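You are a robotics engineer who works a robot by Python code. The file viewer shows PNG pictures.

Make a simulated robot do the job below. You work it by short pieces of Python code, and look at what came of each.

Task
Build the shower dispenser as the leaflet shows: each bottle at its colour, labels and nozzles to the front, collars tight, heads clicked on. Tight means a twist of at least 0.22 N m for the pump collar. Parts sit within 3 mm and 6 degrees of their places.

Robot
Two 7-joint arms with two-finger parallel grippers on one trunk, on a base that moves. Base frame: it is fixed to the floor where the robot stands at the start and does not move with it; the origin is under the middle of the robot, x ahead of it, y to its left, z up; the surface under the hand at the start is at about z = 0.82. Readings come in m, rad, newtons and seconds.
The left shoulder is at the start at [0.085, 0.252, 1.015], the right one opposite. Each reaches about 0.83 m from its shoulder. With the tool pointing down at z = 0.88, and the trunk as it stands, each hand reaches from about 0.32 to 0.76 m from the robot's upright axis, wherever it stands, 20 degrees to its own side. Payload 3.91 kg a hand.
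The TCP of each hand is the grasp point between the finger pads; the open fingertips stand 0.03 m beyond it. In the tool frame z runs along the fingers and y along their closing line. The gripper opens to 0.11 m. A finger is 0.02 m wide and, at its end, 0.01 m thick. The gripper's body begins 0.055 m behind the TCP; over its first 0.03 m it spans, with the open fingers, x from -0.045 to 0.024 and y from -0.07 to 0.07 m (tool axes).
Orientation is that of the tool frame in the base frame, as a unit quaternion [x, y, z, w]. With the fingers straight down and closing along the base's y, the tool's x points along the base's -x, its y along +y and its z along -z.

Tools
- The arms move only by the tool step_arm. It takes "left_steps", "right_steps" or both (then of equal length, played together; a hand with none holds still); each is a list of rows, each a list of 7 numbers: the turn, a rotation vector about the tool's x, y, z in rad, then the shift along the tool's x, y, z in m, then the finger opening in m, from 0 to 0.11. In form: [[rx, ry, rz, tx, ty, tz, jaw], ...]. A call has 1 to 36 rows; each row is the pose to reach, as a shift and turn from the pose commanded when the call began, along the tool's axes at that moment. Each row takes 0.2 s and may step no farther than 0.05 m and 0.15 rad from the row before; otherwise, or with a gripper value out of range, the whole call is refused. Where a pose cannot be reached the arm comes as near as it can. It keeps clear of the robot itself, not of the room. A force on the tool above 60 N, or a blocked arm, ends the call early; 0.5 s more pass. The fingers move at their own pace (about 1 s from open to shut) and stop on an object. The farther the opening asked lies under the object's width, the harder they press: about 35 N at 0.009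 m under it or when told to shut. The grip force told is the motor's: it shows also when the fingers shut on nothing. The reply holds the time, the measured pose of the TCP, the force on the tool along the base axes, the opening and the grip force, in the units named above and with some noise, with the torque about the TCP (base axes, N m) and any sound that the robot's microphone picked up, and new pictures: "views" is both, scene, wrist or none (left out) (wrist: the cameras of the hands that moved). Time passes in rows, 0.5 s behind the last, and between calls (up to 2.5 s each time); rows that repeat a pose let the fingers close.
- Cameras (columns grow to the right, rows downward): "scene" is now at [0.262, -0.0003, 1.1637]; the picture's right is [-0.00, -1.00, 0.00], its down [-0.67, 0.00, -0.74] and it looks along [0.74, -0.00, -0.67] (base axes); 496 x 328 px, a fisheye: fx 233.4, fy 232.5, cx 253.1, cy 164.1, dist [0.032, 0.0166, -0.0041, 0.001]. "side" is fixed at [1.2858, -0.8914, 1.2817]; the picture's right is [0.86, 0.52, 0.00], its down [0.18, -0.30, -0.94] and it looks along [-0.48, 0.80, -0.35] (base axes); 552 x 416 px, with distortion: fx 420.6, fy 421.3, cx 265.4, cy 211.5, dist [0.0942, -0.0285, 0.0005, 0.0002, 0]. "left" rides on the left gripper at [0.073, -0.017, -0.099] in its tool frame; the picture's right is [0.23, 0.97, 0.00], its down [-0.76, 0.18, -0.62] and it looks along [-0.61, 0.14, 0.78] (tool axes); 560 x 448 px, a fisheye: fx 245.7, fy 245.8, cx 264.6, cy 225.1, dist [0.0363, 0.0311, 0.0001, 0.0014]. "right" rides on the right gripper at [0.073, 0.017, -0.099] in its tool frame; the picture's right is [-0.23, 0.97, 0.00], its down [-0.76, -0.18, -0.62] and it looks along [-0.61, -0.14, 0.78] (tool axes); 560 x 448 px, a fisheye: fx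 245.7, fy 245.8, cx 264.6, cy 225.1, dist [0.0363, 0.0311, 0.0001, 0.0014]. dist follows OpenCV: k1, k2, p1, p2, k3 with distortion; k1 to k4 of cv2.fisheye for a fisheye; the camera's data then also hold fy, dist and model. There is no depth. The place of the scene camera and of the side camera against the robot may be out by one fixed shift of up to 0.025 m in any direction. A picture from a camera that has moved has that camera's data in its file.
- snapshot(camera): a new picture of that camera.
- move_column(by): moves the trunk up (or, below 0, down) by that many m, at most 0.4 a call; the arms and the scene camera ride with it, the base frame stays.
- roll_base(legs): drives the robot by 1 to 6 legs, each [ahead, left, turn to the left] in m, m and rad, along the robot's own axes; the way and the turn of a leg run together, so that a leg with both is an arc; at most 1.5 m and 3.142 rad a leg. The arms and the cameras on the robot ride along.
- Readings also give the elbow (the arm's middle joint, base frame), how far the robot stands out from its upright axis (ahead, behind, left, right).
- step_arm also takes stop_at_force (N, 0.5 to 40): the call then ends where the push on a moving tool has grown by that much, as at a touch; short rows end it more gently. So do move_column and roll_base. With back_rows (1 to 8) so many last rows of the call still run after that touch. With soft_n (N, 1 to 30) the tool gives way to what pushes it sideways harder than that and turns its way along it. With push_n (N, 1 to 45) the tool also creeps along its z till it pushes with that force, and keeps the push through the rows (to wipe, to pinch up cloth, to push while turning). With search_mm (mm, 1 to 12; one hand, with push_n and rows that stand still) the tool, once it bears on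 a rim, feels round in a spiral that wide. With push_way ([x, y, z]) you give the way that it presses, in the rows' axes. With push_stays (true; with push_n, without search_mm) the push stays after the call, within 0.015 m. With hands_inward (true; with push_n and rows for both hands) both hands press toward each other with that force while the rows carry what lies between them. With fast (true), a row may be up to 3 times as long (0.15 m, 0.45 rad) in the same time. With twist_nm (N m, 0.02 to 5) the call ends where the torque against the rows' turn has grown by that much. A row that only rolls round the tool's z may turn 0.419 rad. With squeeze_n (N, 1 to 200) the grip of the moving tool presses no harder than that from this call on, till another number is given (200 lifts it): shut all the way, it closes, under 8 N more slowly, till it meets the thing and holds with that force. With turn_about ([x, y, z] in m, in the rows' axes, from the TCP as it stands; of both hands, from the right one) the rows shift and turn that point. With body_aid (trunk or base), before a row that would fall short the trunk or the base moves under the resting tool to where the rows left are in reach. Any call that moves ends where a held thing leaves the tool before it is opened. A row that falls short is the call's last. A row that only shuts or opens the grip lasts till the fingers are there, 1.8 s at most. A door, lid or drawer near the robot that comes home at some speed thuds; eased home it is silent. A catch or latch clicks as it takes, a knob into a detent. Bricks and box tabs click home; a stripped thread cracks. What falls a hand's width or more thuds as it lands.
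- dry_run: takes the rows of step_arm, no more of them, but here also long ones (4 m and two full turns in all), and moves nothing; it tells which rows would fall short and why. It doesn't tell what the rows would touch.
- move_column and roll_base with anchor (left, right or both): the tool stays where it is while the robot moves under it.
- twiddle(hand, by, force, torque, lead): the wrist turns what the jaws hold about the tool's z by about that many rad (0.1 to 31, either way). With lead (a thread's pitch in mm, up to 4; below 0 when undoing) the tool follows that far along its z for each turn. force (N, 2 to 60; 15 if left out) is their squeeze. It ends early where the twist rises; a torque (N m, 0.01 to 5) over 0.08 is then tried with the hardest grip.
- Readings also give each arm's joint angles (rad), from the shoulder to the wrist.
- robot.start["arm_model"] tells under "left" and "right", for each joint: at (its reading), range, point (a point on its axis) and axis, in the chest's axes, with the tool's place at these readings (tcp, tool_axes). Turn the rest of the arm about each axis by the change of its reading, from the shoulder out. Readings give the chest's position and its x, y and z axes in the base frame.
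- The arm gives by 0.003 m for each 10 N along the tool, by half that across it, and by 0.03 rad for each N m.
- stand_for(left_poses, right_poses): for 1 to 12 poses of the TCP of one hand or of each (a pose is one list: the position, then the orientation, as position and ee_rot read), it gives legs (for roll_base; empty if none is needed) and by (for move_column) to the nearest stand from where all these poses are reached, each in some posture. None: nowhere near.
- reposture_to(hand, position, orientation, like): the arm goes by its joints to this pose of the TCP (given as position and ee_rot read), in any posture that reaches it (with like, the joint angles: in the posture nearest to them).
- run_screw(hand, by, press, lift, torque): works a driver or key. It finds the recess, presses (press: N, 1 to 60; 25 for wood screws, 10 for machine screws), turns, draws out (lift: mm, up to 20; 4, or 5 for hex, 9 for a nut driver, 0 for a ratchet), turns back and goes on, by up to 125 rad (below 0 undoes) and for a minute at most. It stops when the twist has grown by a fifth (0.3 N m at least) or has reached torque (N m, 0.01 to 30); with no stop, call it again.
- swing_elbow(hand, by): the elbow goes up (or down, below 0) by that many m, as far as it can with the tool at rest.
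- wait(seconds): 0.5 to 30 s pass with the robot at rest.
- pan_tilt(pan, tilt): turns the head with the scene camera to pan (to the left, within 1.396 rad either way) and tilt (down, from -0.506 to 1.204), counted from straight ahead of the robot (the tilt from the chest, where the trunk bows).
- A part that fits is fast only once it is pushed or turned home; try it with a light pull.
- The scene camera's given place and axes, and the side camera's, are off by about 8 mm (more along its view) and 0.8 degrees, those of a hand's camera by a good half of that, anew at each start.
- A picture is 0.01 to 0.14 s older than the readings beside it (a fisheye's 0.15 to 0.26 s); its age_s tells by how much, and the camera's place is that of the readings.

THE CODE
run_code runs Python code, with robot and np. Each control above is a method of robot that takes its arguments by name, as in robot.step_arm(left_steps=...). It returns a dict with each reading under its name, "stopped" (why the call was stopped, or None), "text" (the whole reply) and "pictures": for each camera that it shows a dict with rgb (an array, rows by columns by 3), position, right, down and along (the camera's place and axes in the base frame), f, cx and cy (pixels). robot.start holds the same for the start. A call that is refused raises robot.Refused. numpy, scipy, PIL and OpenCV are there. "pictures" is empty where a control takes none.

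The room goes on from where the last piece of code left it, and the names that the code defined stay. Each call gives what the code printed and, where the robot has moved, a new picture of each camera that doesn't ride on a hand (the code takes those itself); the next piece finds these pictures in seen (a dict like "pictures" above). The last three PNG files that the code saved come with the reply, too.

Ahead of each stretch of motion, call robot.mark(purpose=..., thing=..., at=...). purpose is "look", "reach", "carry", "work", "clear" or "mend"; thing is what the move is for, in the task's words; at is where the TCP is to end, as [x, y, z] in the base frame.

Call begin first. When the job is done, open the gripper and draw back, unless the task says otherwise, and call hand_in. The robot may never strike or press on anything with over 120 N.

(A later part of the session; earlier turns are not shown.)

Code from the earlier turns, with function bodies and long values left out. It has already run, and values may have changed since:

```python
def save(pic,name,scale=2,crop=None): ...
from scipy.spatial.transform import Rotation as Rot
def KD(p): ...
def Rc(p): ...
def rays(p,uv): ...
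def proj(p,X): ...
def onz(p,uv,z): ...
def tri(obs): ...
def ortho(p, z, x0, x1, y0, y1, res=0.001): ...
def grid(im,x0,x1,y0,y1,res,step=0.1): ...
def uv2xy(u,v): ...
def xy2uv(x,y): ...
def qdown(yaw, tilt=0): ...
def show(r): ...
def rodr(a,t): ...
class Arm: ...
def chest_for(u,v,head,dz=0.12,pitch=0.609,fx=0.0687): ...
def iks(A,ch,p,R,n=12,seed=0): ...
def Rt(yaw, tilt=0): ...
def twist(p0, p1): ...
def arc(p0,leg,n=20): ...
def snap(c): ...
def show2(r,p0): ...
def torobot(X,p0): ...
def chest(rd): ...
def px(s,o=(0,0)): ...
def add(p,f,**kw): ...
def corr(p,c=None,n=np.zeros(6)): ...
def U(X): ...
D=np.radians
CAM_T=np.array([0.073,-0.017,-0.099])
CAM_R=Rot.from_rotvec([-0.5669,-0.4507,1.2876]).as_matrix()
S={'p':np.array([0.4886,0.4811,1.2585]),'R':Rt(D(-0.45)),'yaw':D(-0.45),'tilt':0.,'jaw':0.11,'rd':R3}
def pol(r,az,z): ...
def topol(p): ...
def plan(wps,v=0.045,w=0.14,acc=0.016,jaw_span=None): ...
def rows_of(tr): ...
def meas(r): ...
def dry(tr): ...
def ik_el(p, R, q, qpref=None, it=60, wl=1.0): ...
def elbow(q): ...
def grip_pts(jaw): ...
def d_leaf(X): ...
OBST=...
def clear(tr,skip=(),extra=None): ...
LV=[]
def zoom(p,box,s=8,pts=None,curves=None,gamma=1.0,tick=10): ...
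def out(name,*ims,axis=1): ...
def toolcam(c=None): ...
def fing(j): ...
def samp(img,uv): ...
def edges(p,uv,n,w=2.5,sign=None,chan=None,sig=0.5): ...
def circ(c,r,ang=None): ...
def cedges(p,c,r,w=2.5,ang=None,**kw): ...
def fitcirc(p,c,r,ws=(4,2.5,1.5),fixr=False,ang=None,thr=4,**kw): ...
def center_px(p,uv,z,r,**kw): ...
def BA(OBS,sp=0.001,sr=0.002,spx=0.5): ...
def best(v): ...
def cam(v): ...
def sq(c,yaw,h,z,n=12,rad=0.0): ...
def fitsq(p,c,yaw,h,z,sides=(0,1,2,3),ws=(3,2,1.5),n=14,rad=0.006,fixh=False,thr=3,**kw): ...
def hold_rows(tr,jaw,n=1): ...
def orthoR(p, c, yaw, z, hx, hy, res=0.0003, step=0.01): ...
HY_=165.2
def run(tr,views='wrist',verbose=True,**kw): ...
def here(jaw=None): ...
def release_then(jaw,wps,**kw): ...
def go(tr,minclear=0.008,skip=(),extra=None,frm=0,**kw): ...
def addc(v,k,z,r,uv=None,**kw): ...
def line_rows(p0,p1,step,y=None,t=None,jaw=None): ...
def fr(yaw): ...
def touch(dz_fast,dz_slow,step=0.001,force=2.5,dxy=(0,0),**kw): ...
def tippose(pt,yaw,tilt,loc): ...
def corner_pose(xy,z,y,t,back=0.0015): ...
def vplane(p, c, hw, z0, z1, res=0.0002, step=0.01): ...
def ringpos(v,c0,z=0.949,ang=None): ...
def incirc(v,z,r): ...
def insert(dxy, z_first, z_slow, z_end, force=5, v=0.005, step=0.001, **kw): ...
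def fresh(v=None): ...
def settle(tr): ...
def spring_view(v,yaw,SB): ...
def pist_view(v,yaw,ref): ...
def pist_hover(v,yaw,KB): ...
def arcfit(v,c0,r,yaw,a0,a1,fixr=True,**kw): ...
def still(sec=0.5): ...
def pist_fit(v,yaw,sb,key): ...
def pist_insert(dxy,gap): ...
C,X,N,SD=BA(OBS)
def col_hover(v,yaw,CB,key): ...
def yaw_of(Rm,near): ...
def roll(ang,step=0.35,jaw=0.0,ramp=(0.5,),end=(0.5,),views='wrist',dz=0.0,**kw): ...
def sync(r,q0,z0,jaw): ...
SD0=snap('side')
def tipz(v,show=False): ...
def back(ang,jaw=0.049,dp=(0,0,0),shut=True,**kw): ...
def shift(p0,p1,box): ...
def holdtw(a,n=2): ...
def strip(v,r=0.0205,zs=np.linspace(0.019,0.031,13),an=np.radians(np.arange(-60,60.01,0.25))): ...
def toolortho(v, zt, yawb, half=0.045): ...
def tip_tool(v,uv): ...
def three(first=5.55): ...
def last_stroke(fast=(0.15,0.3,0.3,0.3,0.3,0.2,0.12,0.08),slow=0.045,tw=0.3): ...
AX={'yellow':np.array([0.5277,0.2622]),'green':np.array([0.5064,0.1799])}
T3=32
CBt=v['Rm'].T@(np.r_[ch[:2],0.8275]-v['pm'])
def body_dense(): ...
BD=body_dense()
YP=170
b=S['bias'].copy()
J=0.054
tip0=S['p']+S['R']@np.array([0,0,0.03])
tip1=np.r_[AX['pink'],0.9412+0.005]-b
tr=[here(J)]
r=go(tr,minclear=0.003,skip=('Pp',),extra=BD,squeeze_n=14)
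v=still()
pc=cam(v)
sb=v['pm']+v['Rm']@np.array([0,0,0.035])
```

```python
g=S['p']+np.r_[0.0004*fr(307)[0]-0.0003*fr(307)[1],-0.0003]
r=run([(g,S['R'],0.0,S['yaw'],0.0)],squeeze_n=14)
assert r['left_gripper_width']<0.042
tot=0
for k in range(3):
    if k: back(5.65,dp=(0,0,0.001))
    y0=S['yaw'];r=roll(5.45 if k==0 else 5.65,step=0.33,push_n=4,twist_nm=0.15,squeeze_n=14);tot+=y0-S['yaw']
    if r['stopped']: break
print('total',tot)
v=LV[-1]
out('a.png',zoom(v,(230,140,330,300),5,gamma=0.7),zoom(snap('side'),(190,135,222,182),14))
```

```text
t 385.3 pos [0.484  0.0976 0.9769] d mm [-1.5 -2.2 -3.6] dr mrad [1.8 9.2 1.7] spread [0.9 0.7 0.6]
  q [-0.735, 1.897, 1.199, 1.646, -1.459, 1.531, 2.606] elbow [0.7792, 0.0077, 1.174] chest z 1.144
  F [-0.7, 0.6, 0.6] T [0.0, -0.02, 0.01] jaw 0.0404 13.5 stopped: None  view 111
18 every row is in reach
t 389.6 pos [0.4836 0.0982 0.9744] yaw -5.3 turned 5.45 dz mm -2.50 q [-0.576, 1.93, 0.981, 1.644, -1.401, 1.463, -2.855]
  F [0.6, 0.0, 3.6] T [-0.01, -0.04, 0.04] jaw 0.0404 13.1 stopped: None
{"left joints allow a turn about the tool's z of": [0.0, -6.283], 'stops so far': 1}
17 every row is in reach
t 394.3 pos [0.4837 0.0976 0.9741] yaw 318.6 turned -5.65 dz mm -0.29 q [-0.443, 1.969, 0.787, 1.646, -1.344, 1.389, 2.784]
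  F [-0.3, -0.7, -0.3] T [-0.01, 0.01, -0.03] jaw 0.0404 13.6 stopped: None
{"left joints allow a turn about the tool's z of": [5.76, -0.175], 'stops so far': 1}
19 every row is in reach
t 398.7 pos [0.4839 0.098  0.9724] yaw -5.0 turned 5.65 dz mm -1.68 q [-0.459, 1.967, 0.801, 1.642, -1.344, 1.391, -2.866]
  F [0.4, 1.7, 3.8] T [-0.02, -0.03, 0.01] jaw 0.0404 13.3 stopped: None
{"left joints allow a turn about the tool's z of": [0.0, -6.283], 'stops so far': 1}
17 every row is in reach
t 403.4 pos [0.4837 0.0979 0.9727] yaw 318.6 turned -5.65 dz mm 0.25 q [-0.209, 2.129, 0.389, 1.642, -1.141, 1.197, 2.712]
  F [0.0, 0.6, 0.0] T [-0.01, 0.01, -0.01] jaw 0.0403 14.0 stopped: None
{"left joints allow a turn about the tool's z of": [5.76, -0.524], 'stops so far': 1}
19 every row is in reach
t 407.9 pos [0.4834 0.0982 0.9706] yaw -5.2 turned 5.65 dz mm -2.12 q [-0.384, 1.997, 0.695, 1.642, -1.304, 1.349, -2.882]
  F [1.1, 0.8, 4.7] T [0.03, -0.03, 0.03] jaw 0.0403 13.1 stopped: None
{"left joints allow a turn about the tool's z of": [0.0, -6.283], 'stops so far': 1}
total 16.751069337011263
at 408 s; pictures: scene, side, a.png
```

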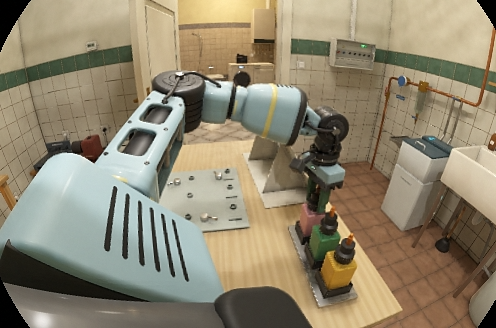

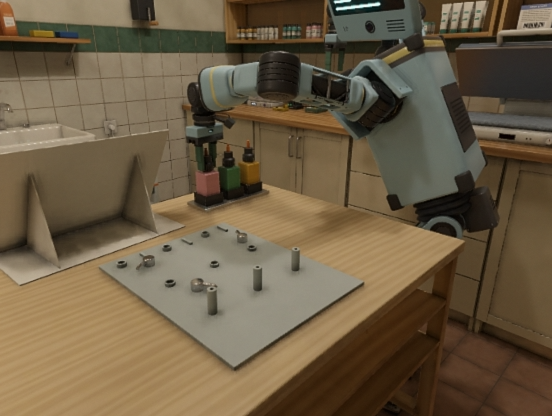

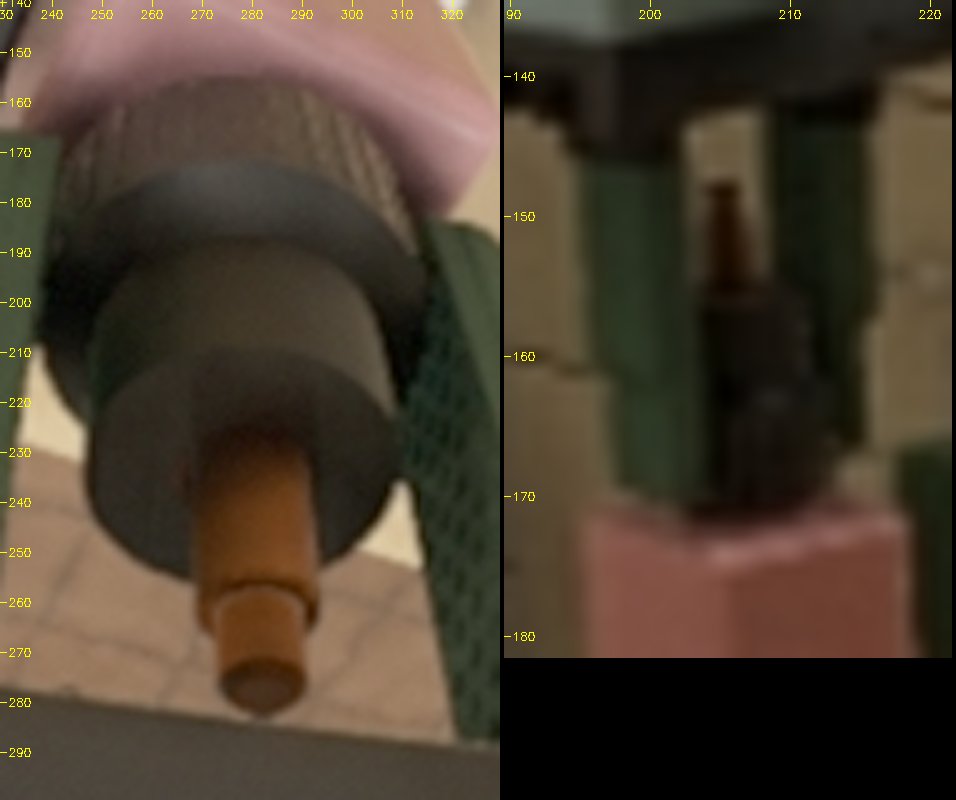

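```python
r=back(5.05,dp=(0,0,0.001),squeeze_n=16)
r=last_stroke(fast=(0.15,0.3,0.3,0.3,0.3,0.25,0.17,0.1))
SD1=snap('side');print('side far end',shift(SD0,SD1,(185,190,225,215)),'near end',shift(SD0,SD1,(245,183,272,200)))
out('a.png',zoom(LV[-2],(200,100,350,300),4,gamma=0.7),zoom(LV[-1],(200,100,350,300),4,gamma=0.7),zoom(SD1,(190,135,262,185),10))
```

```text
15 every row is in reach
t 412.6 pos [0.483  0.0978 0.9705] yaw 284.2 turned -5.05 dz mm -0.11 q [-0.141, 2.278, 0.171, 1.644, -0.958, 1.042, 2.019]
  F [-0.5, -0.5, 0.1] T [-0.02, 0.0, 0.04] jaw 0.0405 13.4 stopped: None
{"left joints allow a turn about the tool's z of": [5.061, -1.222], 'stops so far': 1}
t 419.2 pos [0.4835 0.0978 0.9695] yaw 139.0 turned 2.54 dz mm -0.92 q [-0.253, 2.091, 0.461, 1.644, -1.192, 1.23, -0.401]
  F [0.2, 0.0, 0.0] T [-0.02, 0.02, 0.0] jaw 0.0387 16.9 stopped: stopped in row 25 (left hand): the torque grew by the amount asked; the commanded pose is now the measured one
{"left joints allow a turn about the tool's z of": [2.618, -3.665], 'stops so far': 1, 'stopped in row 25 (left hand)': 'the torque grew by the amount asked; the commanded pose is now the measured one'}
side far end [-0.05  0.03] near end [-0.1   0.07]
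at 419 s; pictures: scene, side, a.png
```

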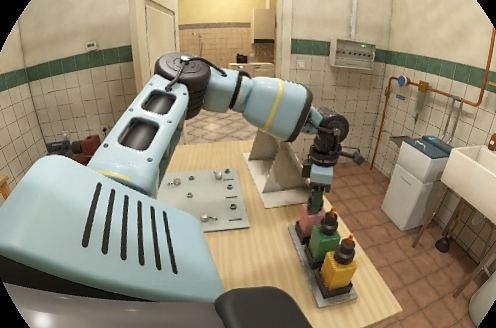

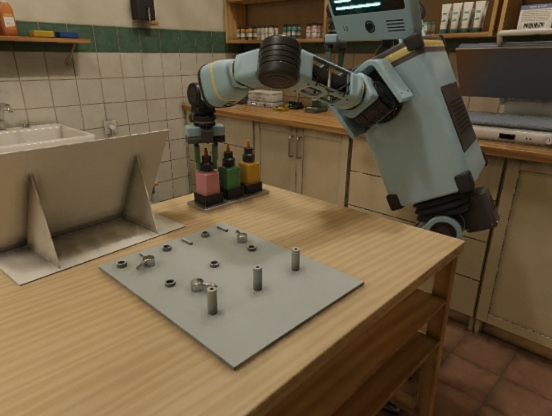

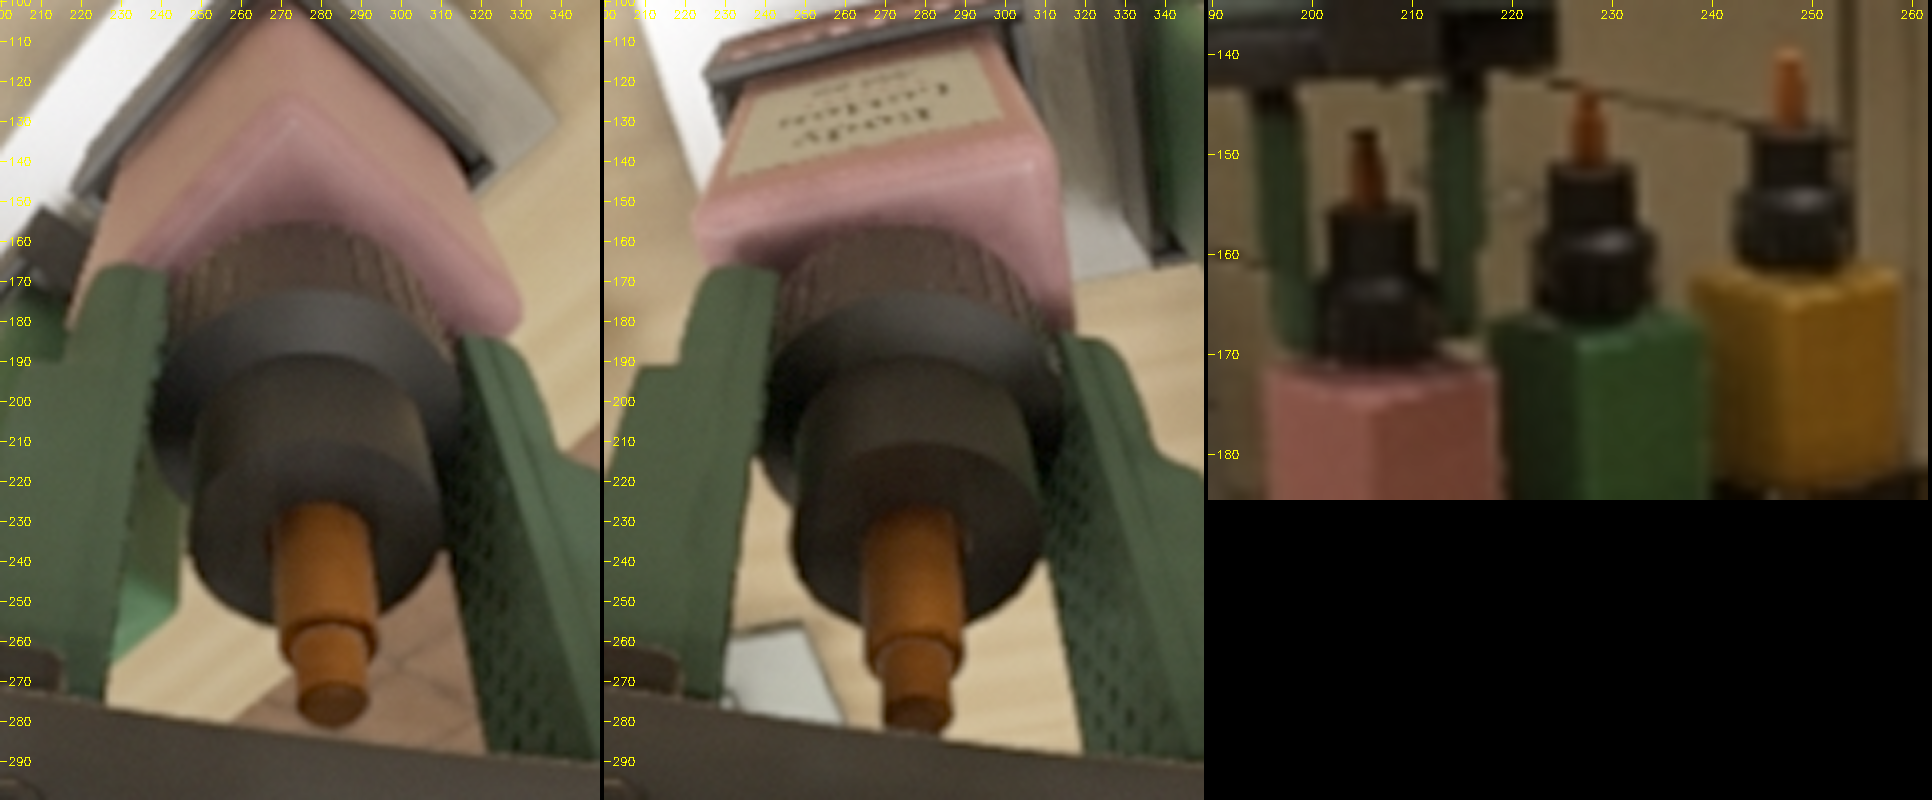

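```python
print({k:np.round(X[k],4) for k in ('h1','h2','h3','z1','z2','z3')})
ims=[]
for k in ('h1','h2','h3'):
    best=[]
    for i,v in enumerate(LV):
        pc=cam(v);d=np.linalg.norm(pc['position']-X[k]);uv=proj(pc,X[k])[0]
        if (X[k]-pc['position'])@pc['along']>0.02 and 40<uv[0]<520 and 40<uv[1]<270 and not(200<uv[0]<360 and uv[1]>150): best.append((d,i,uv))
    best.sort(key=lambda a:a[0]);print(k,[(round(d,3),i) for d,i,_ in best[:6]])
    row=[]
    for d,i,uv in best[:1]+best[3:4]:
        ims.append(zoom(LV[i],(int(uv[0])-45,int(uv[1])-40,int(uv[0])+45,int(uv[1])+40),6,gamma=0.8))
out('a.png',*ims[:3]);out('b.png',*ims[3:])
out('c.png',zoom(SD1,(130,245,170,280),14),zoom(SD1,(180,270,220,305),14),zoom(SD1,(222,220,262,255),14))
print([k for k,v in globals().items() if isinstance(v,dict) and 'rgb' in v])
```

```text
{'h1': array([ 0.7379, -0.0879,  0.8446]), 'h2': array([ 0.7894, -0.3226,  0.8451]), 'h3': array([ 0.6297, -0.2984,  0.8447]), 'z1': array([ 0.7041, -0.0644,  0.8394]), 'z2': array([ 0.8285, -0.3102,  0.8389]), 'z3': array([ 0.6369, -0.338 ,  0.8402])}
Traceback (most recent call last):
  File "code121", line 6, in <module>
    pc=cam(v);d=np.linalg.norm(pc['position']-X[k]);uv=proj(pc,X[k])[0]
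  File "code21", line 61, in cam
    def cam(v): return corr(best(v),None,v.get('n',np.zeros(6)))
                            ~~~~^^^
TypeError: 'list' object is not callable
at 419 s; pictures: none, as the robot has not moved
```

```python
import linecache,re
src={}
for i in range(0,125):
    L=linecache.getlines(f'code{i}')
    if L: src[i]=''.join(L)
print(sorted(src))
for i,s in src.items():
    for m in re.finditer(r'^def best\(.*?(?=^\S)',s,flags=re.S|re.M): print(i,m.group(0))
# which of my function names are no longer functions?
names={m for s in src.values() for m in re.findall(r'^def (\w+)\(',s,flags=re.M)}
print([n for n in names if not callable(globals().get(n))])
```

```text
[0, 1, 2, 3, 4, 5, 6, 7, 8, 9, 10, 11, 12, 13, 14, 15, 16, 17, 18, 19, 20, 21, 22, 23, 24, 25, 26, 27, 28, 29, 30, 31, 32, 33, 34, 35, 36, 37, 38, 39, 40, 41, 42, 43, 44, 45, 46, 47, 48, 49, 50, 51, 52, 53, 54, 55, 56, 57, 58, 59, 60, 61, 62, 63, 64, 65, 66, 67, 68, 69, 70, 71, 72, 73, 74, 75, 76, 77, 78, 79, 80, 81, 82, 83, 84, 85, 86, 87, 88, 89, 90, 91, 92, 93, 94, 95, 96, 97, 98, 99, 100, 101, 102, 103, 104, 105, 106, 107, 108, 109, 110, 111, 112, 113, 114, 115, 116, 117, 118, 119, 120, 121, 122]
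21 def best(v):
    if 'pm' not in v: return v
    q=dict(v);q['position']=v['pm']+v['Rm']@CAM_T;q['right'],q['down'],q['along']=(v['Rm']@CAM_R).T;return q

['best']
at 419 s; pictures: none, as the robot has not moved
```

```python
def best(v):
    if 'pm' not in v: return v
    q=dict(v);q['position']=v['pm']+v['Rm']@CAM_T;q['right'],q['down'],q['along']=(v['Rm']@CAM_R).T;return q
ims=[]
for k in ('h1','h2','h3'):
    cand=[]
    for i,v in enumerate(LV):
        pc=cam(v);d=np.linalg.norm(pc['position']-X[k]);uv=proj(pc,X[k])[0]
        if (X[k]-pc['position'])@pc['along']>0.02 and 50<uv[0]<510 and 42<uv[1]<255 and not(170<uv[0]<390 and uv[1]>140): cand.append((d,i,uv))
    cand.sort(key=lambda a:a[0]);print(k,[(round(d,3),i) for d,i,_ in cand[:6]])
    for d,i,uv in cand[:1]+cand[3:4]:
        ims.append(zoom(LV[i],(int(uv[0])-48,int(uv[1])-40,int(uv[0])+48,int(uv[1])+40),6,gamma=0.8))
out('a.png',*ims[:3]);out('b.png',*ims[3:])
out('c.png',zoom(SD1,(130,245,170,280),14),zoom(SD1,(180,270,220,305),14),zoom(SD1,(222,220,262,255),14))
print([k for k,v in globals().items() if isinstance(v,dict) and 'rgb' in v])
import glob;print(glob.glob('*.png'))
```

```text
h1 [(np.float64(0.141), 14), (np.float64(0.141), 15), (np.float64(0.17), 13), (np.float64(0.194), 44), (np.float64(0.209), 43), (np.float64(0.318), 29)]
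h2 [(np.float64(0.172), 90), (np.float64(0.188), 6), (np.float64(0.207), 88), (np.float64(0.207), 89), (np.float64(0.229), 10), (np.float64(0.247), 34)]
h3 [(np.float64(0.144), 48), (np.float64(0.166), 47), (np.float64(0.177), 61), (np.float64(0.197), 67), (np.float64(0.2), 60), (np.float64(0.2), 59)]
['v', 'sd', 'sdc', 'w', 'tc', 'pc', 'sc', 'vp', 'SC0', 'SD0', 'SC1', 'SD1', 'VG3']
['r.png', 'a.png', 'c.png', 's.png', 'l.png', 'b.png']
at 419 s; pictures: a.png, b.png, c.png
```

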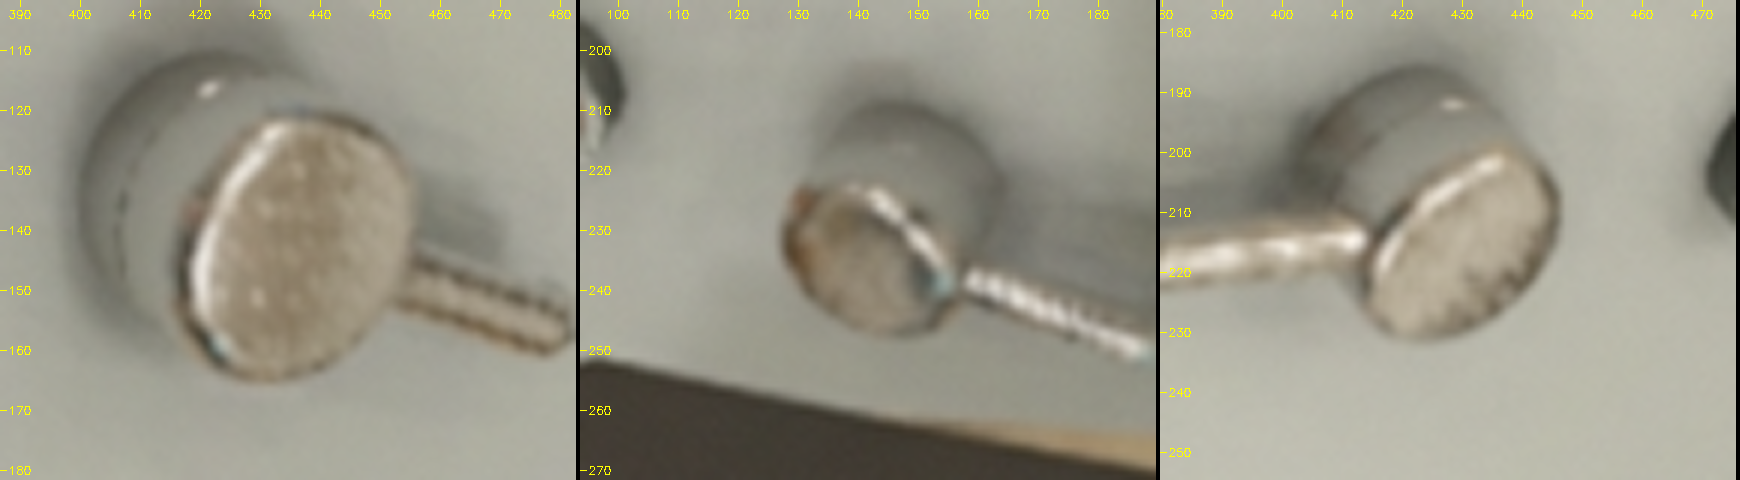

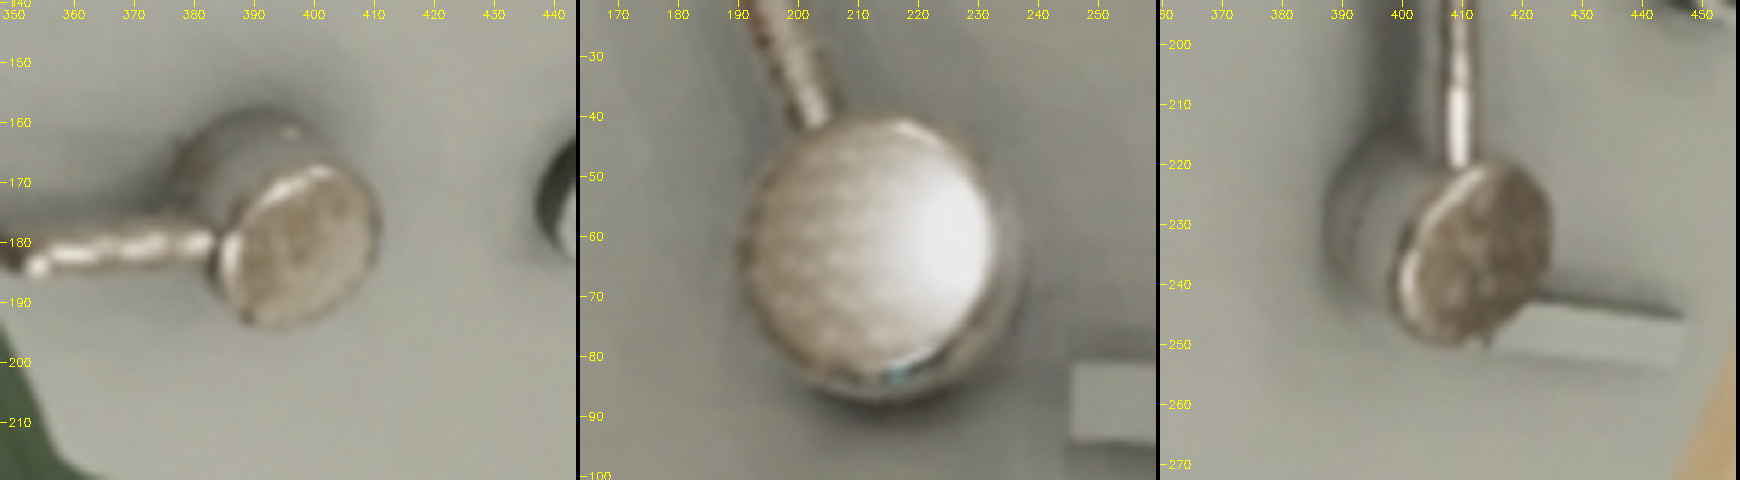

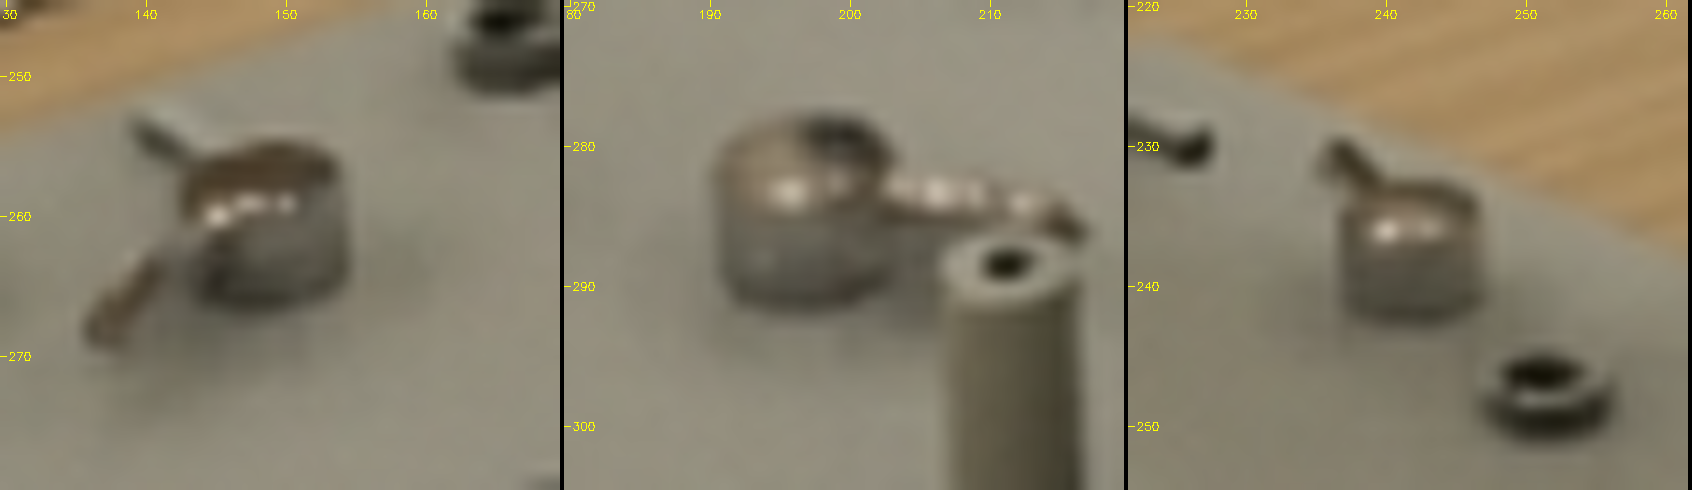

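View /dev/null

```text
Cannot view /dev/null: it is not a regular file (a FIFO, device or socket).
```

```python
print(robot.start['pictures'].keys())
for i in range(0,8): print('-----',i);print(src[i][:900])
p=robot.start['pictures']['scene']
save(p,'a.png',3)
```

```text
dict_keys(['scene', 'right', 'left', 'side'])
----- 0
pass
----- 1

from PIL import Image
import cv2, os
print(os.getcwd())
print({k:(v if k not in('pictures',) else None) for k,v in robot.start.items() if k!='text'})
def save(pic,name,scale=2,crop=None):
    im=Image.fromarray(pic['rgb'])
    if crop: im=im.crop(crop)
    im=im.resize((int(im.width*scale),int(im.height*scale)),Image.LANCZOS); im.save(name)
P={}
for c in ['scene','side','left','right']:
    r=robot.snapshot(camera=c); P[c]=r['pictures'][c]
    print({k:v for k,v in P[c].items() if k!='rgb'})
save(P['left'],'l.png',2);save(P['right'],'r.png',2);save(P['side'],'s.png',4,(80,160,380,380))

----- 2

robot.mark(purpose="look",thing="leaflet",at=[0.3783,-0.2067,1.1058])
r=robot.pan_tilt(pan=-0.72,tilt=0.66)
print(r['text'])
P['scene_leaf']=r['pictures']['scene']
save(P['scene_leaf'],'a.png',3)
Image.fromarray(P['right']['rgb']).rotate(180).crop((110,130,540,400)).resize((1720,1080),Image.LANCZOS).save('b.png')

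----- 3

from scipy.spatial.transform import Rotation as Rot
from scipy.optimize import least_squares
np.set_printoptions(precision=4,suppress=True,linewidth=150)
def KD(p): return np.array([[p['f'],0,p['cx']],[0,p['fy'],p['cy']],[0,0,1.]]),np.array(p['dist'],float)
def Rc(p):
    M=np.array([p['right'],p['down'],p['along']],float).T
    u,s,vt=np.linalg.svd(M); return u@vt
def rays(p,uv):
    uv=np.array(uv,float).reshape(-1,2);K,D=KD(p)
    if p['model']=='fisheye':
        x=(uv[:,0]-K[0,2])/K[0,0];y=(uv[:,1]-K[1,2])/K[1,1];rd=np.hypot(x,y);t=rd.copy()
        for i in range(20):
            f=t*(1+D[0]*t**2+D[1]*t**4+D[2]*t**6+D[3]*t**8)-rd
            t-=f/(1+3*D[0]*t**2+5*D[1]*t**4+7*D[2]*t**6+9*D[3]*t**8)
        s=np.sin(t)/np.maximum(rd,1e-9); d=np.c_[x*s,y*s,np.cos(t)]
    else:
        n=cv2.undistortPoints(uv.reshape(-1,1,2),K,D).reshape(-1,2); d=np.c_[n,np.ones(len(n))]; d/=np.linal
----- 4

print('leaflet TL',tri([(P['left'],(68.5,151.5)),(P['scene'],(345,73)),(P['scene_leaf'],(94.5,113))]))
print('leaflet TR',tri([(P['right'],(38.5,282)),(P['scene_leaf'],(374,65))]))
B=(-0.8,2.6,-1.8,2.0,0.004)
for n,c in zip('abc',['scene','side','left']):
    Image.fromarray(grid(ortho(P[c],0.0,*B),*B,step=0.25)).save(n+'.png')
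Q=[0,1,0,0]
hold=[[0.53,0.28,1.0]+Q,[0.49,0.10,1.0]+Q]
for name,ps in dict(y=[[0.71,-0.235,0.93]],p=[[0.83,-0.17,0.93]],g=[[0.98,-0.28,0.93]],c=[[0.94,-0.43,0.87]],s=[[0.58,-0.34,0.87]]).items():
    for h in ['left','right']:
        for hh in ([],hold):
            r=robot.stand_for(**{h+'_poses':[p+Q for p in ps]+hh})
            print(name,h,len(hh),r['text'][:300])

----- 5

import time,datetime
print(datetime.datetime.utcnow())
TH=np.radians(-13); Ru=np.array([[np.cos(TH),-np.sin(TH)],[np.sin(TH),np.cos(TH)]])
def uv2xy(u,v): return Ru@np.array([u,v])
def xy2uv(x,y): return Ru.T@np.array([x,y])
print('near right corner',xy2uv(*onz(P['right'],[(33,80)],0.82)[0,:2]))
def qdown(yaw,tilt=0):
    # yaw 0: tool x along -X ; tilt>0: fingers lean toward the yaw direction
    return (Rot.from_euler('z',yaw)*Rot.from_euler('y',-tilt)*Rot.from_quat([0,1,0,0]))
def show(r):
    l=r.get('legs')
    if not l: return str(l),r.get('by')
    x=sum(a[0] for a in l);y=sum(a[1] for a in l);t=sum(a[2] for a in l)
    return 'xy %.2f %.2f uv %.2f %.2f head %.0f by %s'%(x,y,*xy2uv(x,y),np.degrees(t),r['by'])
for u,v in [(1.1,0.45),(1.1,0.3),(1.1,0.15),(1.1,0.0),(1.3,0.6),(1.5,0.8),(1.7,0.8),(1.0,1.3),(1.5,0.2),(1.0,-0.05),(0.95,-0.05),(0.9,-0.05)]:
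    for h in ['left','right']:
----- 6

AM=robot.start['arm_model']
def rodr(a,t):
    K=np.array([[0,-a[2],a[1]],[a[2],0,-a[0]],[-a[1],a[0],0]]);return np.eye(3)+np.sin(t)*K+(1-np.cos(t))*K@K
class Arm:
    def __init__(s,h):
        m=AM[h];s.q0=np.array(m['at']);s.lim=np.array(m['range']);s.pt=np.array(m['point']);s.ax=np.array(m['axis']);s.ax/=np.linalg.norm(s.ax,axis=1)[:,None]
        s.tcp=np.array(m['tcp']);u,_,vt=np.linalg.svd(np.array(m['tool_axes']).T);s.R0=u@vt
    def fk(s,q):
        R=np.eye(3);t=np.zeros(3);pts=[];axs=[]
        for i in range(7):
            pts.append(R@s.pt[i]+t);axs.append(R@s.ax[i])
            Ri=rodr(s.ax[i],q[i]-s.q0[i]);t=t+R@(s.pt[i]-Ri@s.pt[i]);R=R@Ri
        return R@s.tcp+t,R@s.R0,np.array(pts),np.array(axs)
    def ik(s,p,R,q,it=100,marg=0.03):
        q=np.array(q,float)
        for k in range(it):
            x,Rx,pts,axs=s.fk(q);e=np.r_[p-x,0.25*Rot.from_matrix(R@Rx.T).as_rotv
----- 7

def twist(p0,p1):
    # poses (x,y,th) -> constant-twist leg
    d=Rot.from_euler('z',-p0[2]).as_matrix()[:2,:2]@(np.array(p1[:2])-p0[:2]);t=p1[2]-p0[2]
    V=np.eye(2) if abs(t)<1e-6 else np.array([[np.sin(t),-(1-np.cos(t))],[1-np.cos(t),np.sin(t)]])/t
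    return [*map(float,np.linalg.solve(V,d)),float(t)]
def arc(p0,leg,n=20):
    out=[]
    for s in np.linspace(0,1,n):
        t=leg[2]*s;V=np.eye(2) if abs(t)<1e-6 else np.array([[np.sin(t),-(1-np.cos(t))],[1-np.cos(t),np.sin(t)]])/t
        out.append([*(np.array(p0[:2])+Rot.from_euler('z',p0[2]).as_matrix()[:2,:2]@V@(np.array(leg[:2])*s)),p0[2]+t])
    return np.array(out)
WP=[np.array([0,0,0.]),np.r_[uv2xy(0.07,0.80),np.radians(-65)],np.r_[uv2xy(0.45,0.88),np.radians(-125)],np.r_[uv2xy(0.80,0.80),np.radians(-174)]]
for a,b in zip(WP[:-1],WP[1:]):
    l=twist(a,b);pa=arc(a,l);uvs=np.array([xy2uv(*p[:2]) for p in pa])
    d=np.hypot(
at 419 s; pictures: a.png
```

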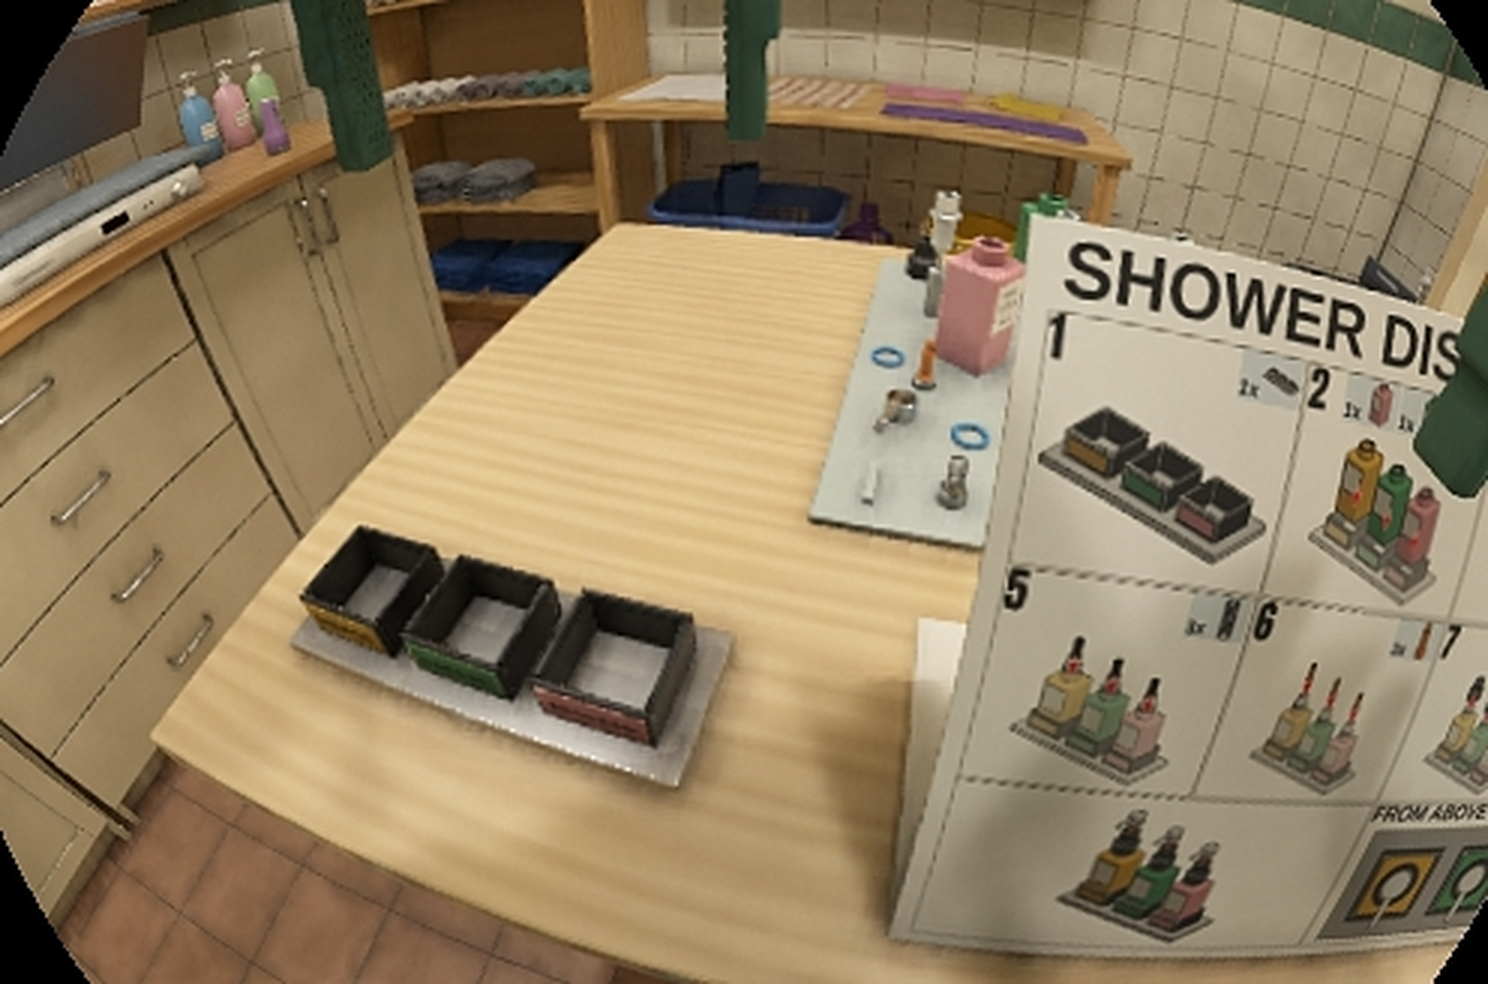

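```python
OBST['Cp']=(AX['pink'],0.0205,0.978)
b=np.array([-0.002,-0.0015,-0.0055]);p0=S['p'].copy();YH=145.2
hov=np.r_[X['h1'][:2],0.893]-b
wps=[(p0+[0,0,0.045],139.5,0,0.056),(p0+[0.016,-0.004,0.078],140,0,0.056),(np.array([0.60,0.045,1.035]),142,0,0.052),(hov+[-0.022,0.018,0.04],YH,0,0.046),(hov,YH,0,0.046)]
tr=release_then(0.056,wps)
robot.mark(purpose='reach',thing='pump head',at=[0.7379,-0.0879,0.863])
r=go(tr,minclear=0.004,skip=('pink',),extra=BD)
v=still();pc=cam(v)
out('a.png',zoom(v,(215,70,335,215),6,curves=[proj(pc,circ(X['h1'],0.0125)),proj(pc,circ(np.r_[X['h1'][:2],0.8275],0.0125))],gamma=0.8),orthoR(pc,X['h1']+np.r_[0.014*fr(YH)[0],0],YH,0.8446,0.035,0.03,0.0001,0.005))
```

```text
15 rows; every row is in reach {'Cp': (0.007, 2), 'green': (0.013, 0), 'Cg': (0.017, 0), 'Pp': (0.019, 3), 'Pg': (0.026, 0)}
t 423.2 pos [ 0.7396 -0.0879  0.8936] d mm [-0.4 -1.5 -4.9] dr mrad [4.1 6.6 1.9] spread [0.4 0.9 0.3]
  q [-0.565, 1.03, 1.164, 1.82, -1.81, 1.693, -0.848] elbow [1.031, 0.0126, 1.0503] chest z 1.1467
  F [0.8, 0.1, 0.4] T [0.02, 0.01, -0.03] jaw 0.0467 0.0 stopped: None  view 119
settle: px [ 0.1834 -0.0804] mm [ 0.   0.1 -0. ] t 423.7 F [0.28, 0.45, -0.59]
at 424 s; pictures: scene, side, a.png
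```

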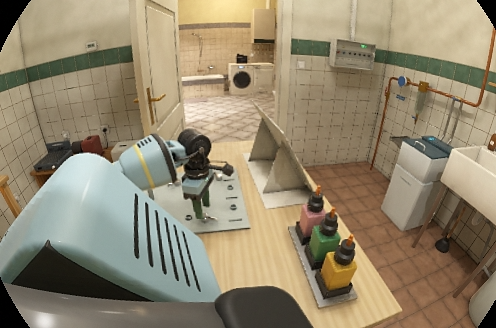

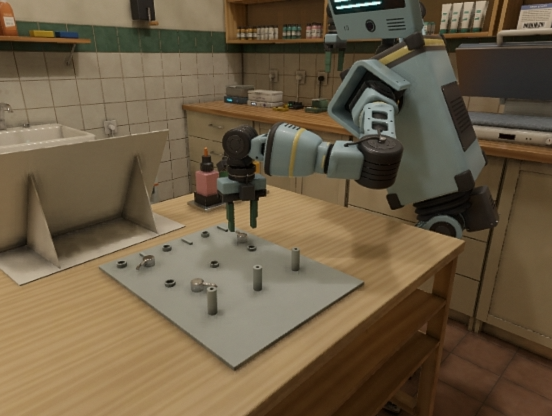

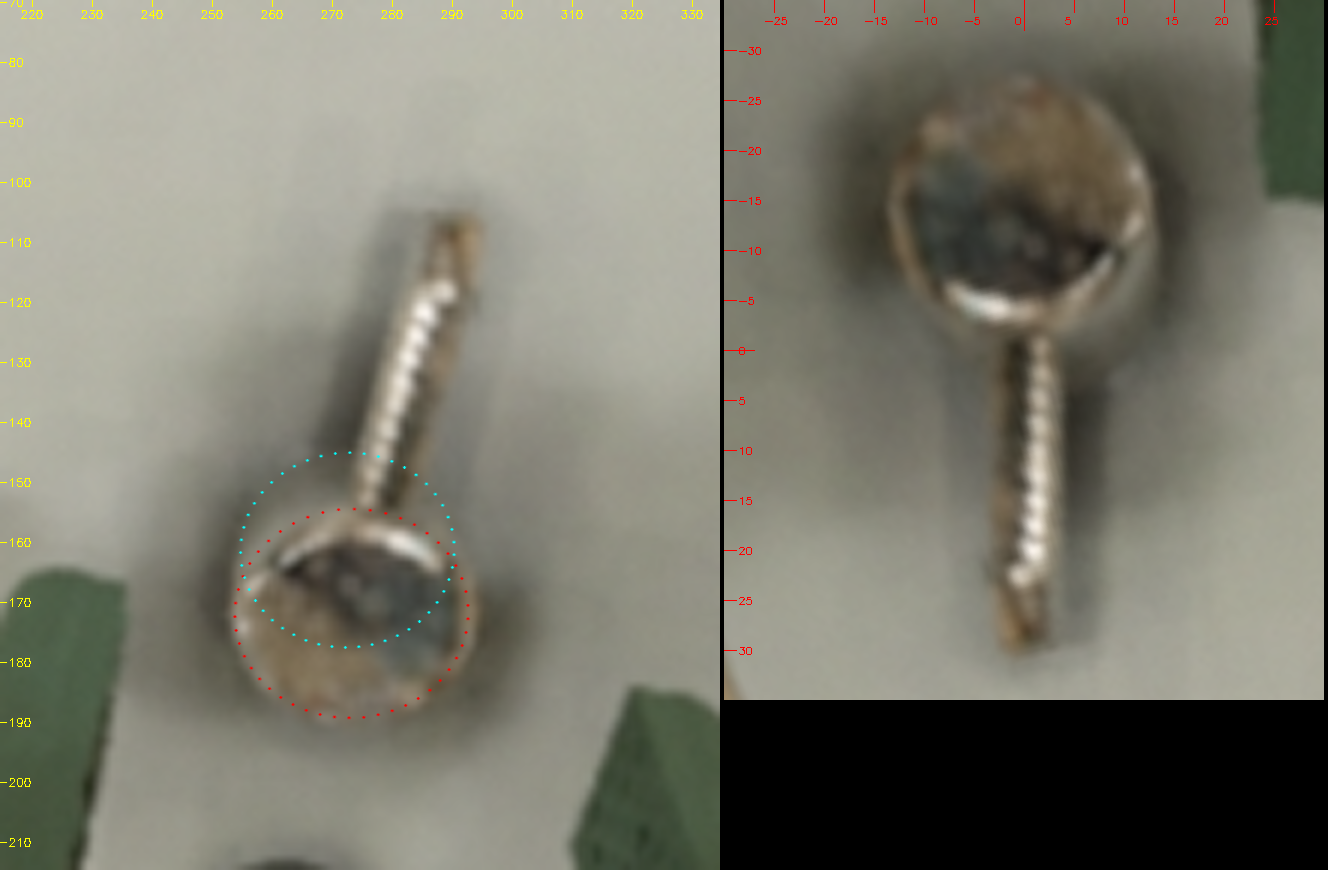

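```python
H1=X['h1'][:2]-0.0005*fr(YH)[0]-0.0003*fr(YH)[1]
g=np.r_[H1,0.8622]-S['bias']
tr=plan([(np.r_[g[:2],S['p'][2]-0.012],YH,0,0.046),(g,YH,0,0.044)],v=0.012,acc=0.008)
tr=hold_rows(tr,0.0)
r=go(tr,minclear=0.003,skip=('h1','z1'),squeeze_n=200)
v=LV[-1];pc=cam(v);VH1=v
HB=np.array([0,0,v['pm'][2]-0.8275]);hb=v['pm']+v['Rm']@HB;print(HB)
out('a.png',zoom(v,(225,85,335,235),6,curves=[proj(pc,circ(hb+[0,0,0.0165],0.013)),proj(pc,circ(hb,0.013))],gamma=0.8),orthoR(pc,hb+np.r_[0.014*fr(YH)[0],0],YH,0.8446,0.035,0.03,0.0001,0.005))
```

```text
6 rows; every row is in reach {'tray': (0.011, 4), 'leaf': (0.129, 5), 'post1': (0.137, 4), 'h2': (0.169, 5), 'h3': (0.174, 5)}
t 425.7 pos [ 0.7382 -0.0871  0.8614] d mm [-0.7 -0.5 -5.7] dr mrad [4.  5.8 1.6] spread [0.2 0.2 0.4]
  q [-0.559, 1.028, 1.068, 1.794, -1.836, 1.604, -0.852] elbow [1.0289, 0.0136, 1.0488] chest z 1.1467
  F [0.4, 0.0, 0.3] T [0.0, -0.02, 0.03] jaw 0.0251 35.0 stopped: None  view 121
[0.     0.     0.0339]
at 426 s; pictures: scene, side, a.png
```

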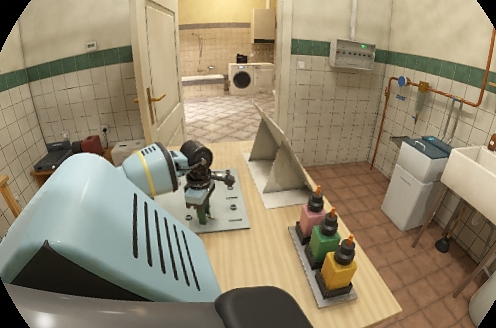

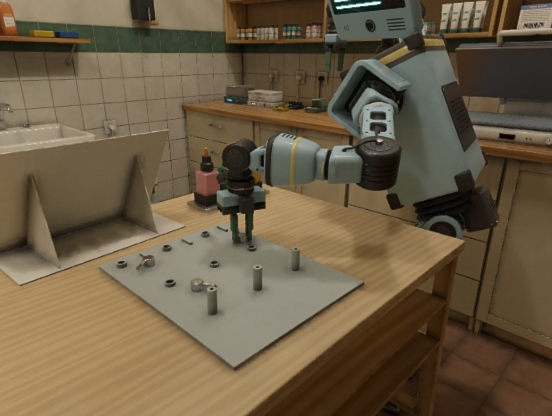

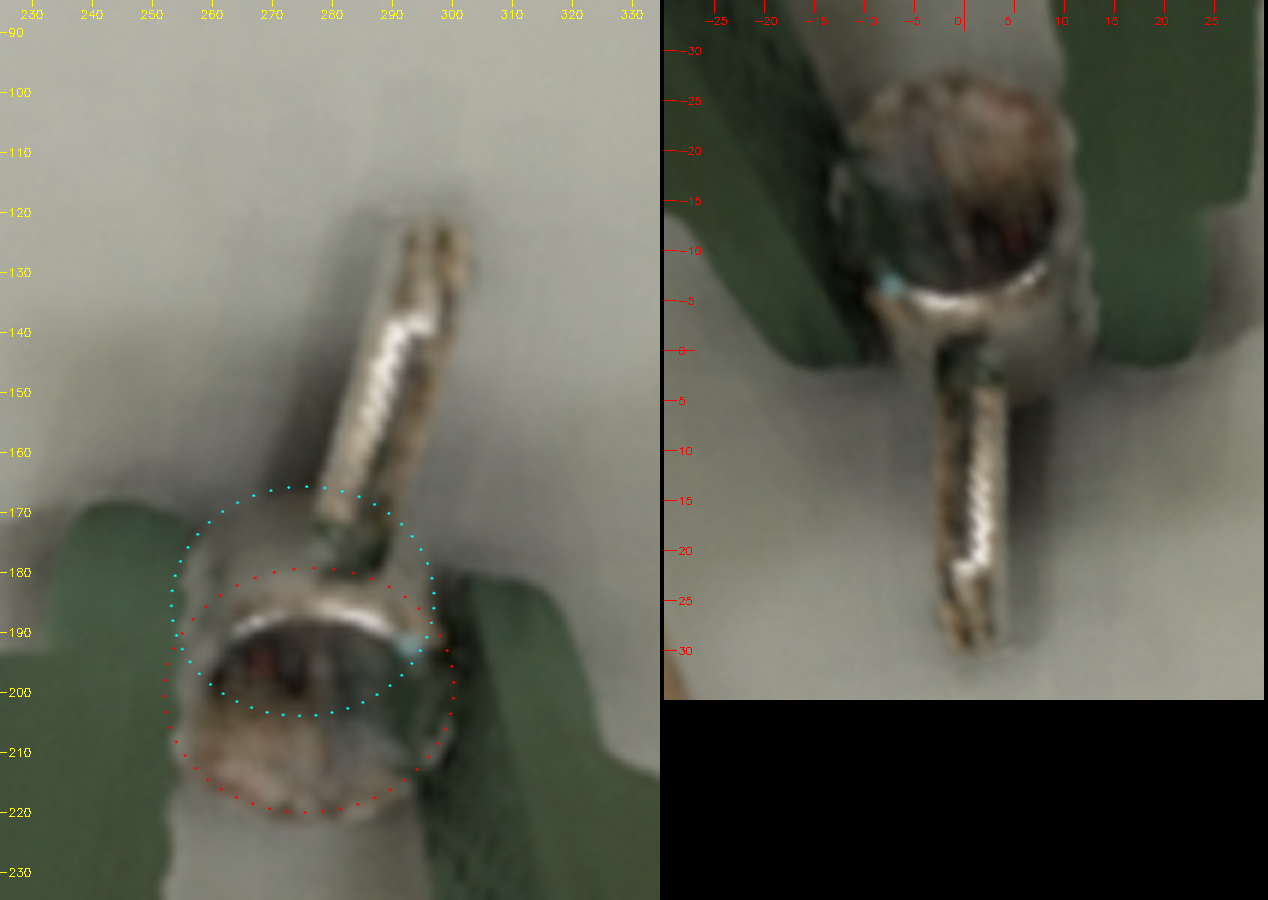

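```python
OBST.pop('h1',None);OBST.pop('z1',None)
print(HY_,np.degrees(HY_))
YF=165.2
HEAD=np.array([[0.013*np.cos(a),0.013*np.sin(a),HB[2]] for a in np.arange(0,6.28,0.785)]+[[x,0,HB[2]-0.007] for x in (0.02,0.03,0.043)]+[[0,0,HB[2]]])
b=np.array([-0.0015,-0.001,-0.005]);p0=S['p'].copy();f_,l_=fr(YF)
pre=np.r_[AX['yellow']-0.012*f_+0.014*l_,1.012+HB[2]]-b
wps=[(p0+[0,0,0.03],YH,0,0),(p0+[-0.012,0.022,0.085],148,0,0),(np.array([0.655,0.075,1.04]),156,0,0),(pre+[0.03,-0.038,0.008],164,0,0),(pre,YF,0,0)]
tr=plan(wps)
robot.mark(purpose='carry',thing='pump head',at=[0.5277,0.2622,1.03])
r=go(tr,minclear=0.006,extra=HEAD,frm=2)
v=still();pc=cam(v)
tip=np.r_[AX['yellow'],1.003];uv=proj(pc,tip)[0];print(uv)
out('a.png',zoom(v,(215,120,315,230),8,curves=[proj(pc,circ(tip,0.00325)),proj(pc,circ(tip-[0,0,0.0255],0.0145)),proj(pc,circ(v['pm']+v['Rm']@HB,0.013))],gamma=0.8),zoom(snap('side'),(230,120,268,168),14))
```

```text
165.2 9465.2627755612
15 rows; every row is in reach {'Py': (0.014, 12), 'Cy': (0.039, 12), 'Pg': (0.044, 8), 'Cg': (0.056, 11), 'tray': (0.074, 0)}
t 429.1 pos [0.5353 0.2452 1.0464] d mm [-1.9 -1.4 -4.5] dr mrad [4.9 1.9 7.3] spread [0.8 0.2 0.6]
  q [-0.658, 2.014, 1.365, 2.004, -1.319, 1.663, 0.627] elbow [0.7511, 0.0287, 1.2008] chest z 1.141
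  F [0.4, 1.0, -0.5] T [-0.03, 0.01, -0.01] jaw 0.0251 35.3 stopped: None  view 122
settle: px [-1.083   1.1344] mm [ 0.1 -0.2  0.3] t 429.6 F [-0.16, 0.37, -0.15]
[302.0215 166.3434]
at 430 s; pictures: scene, side, a.png
```

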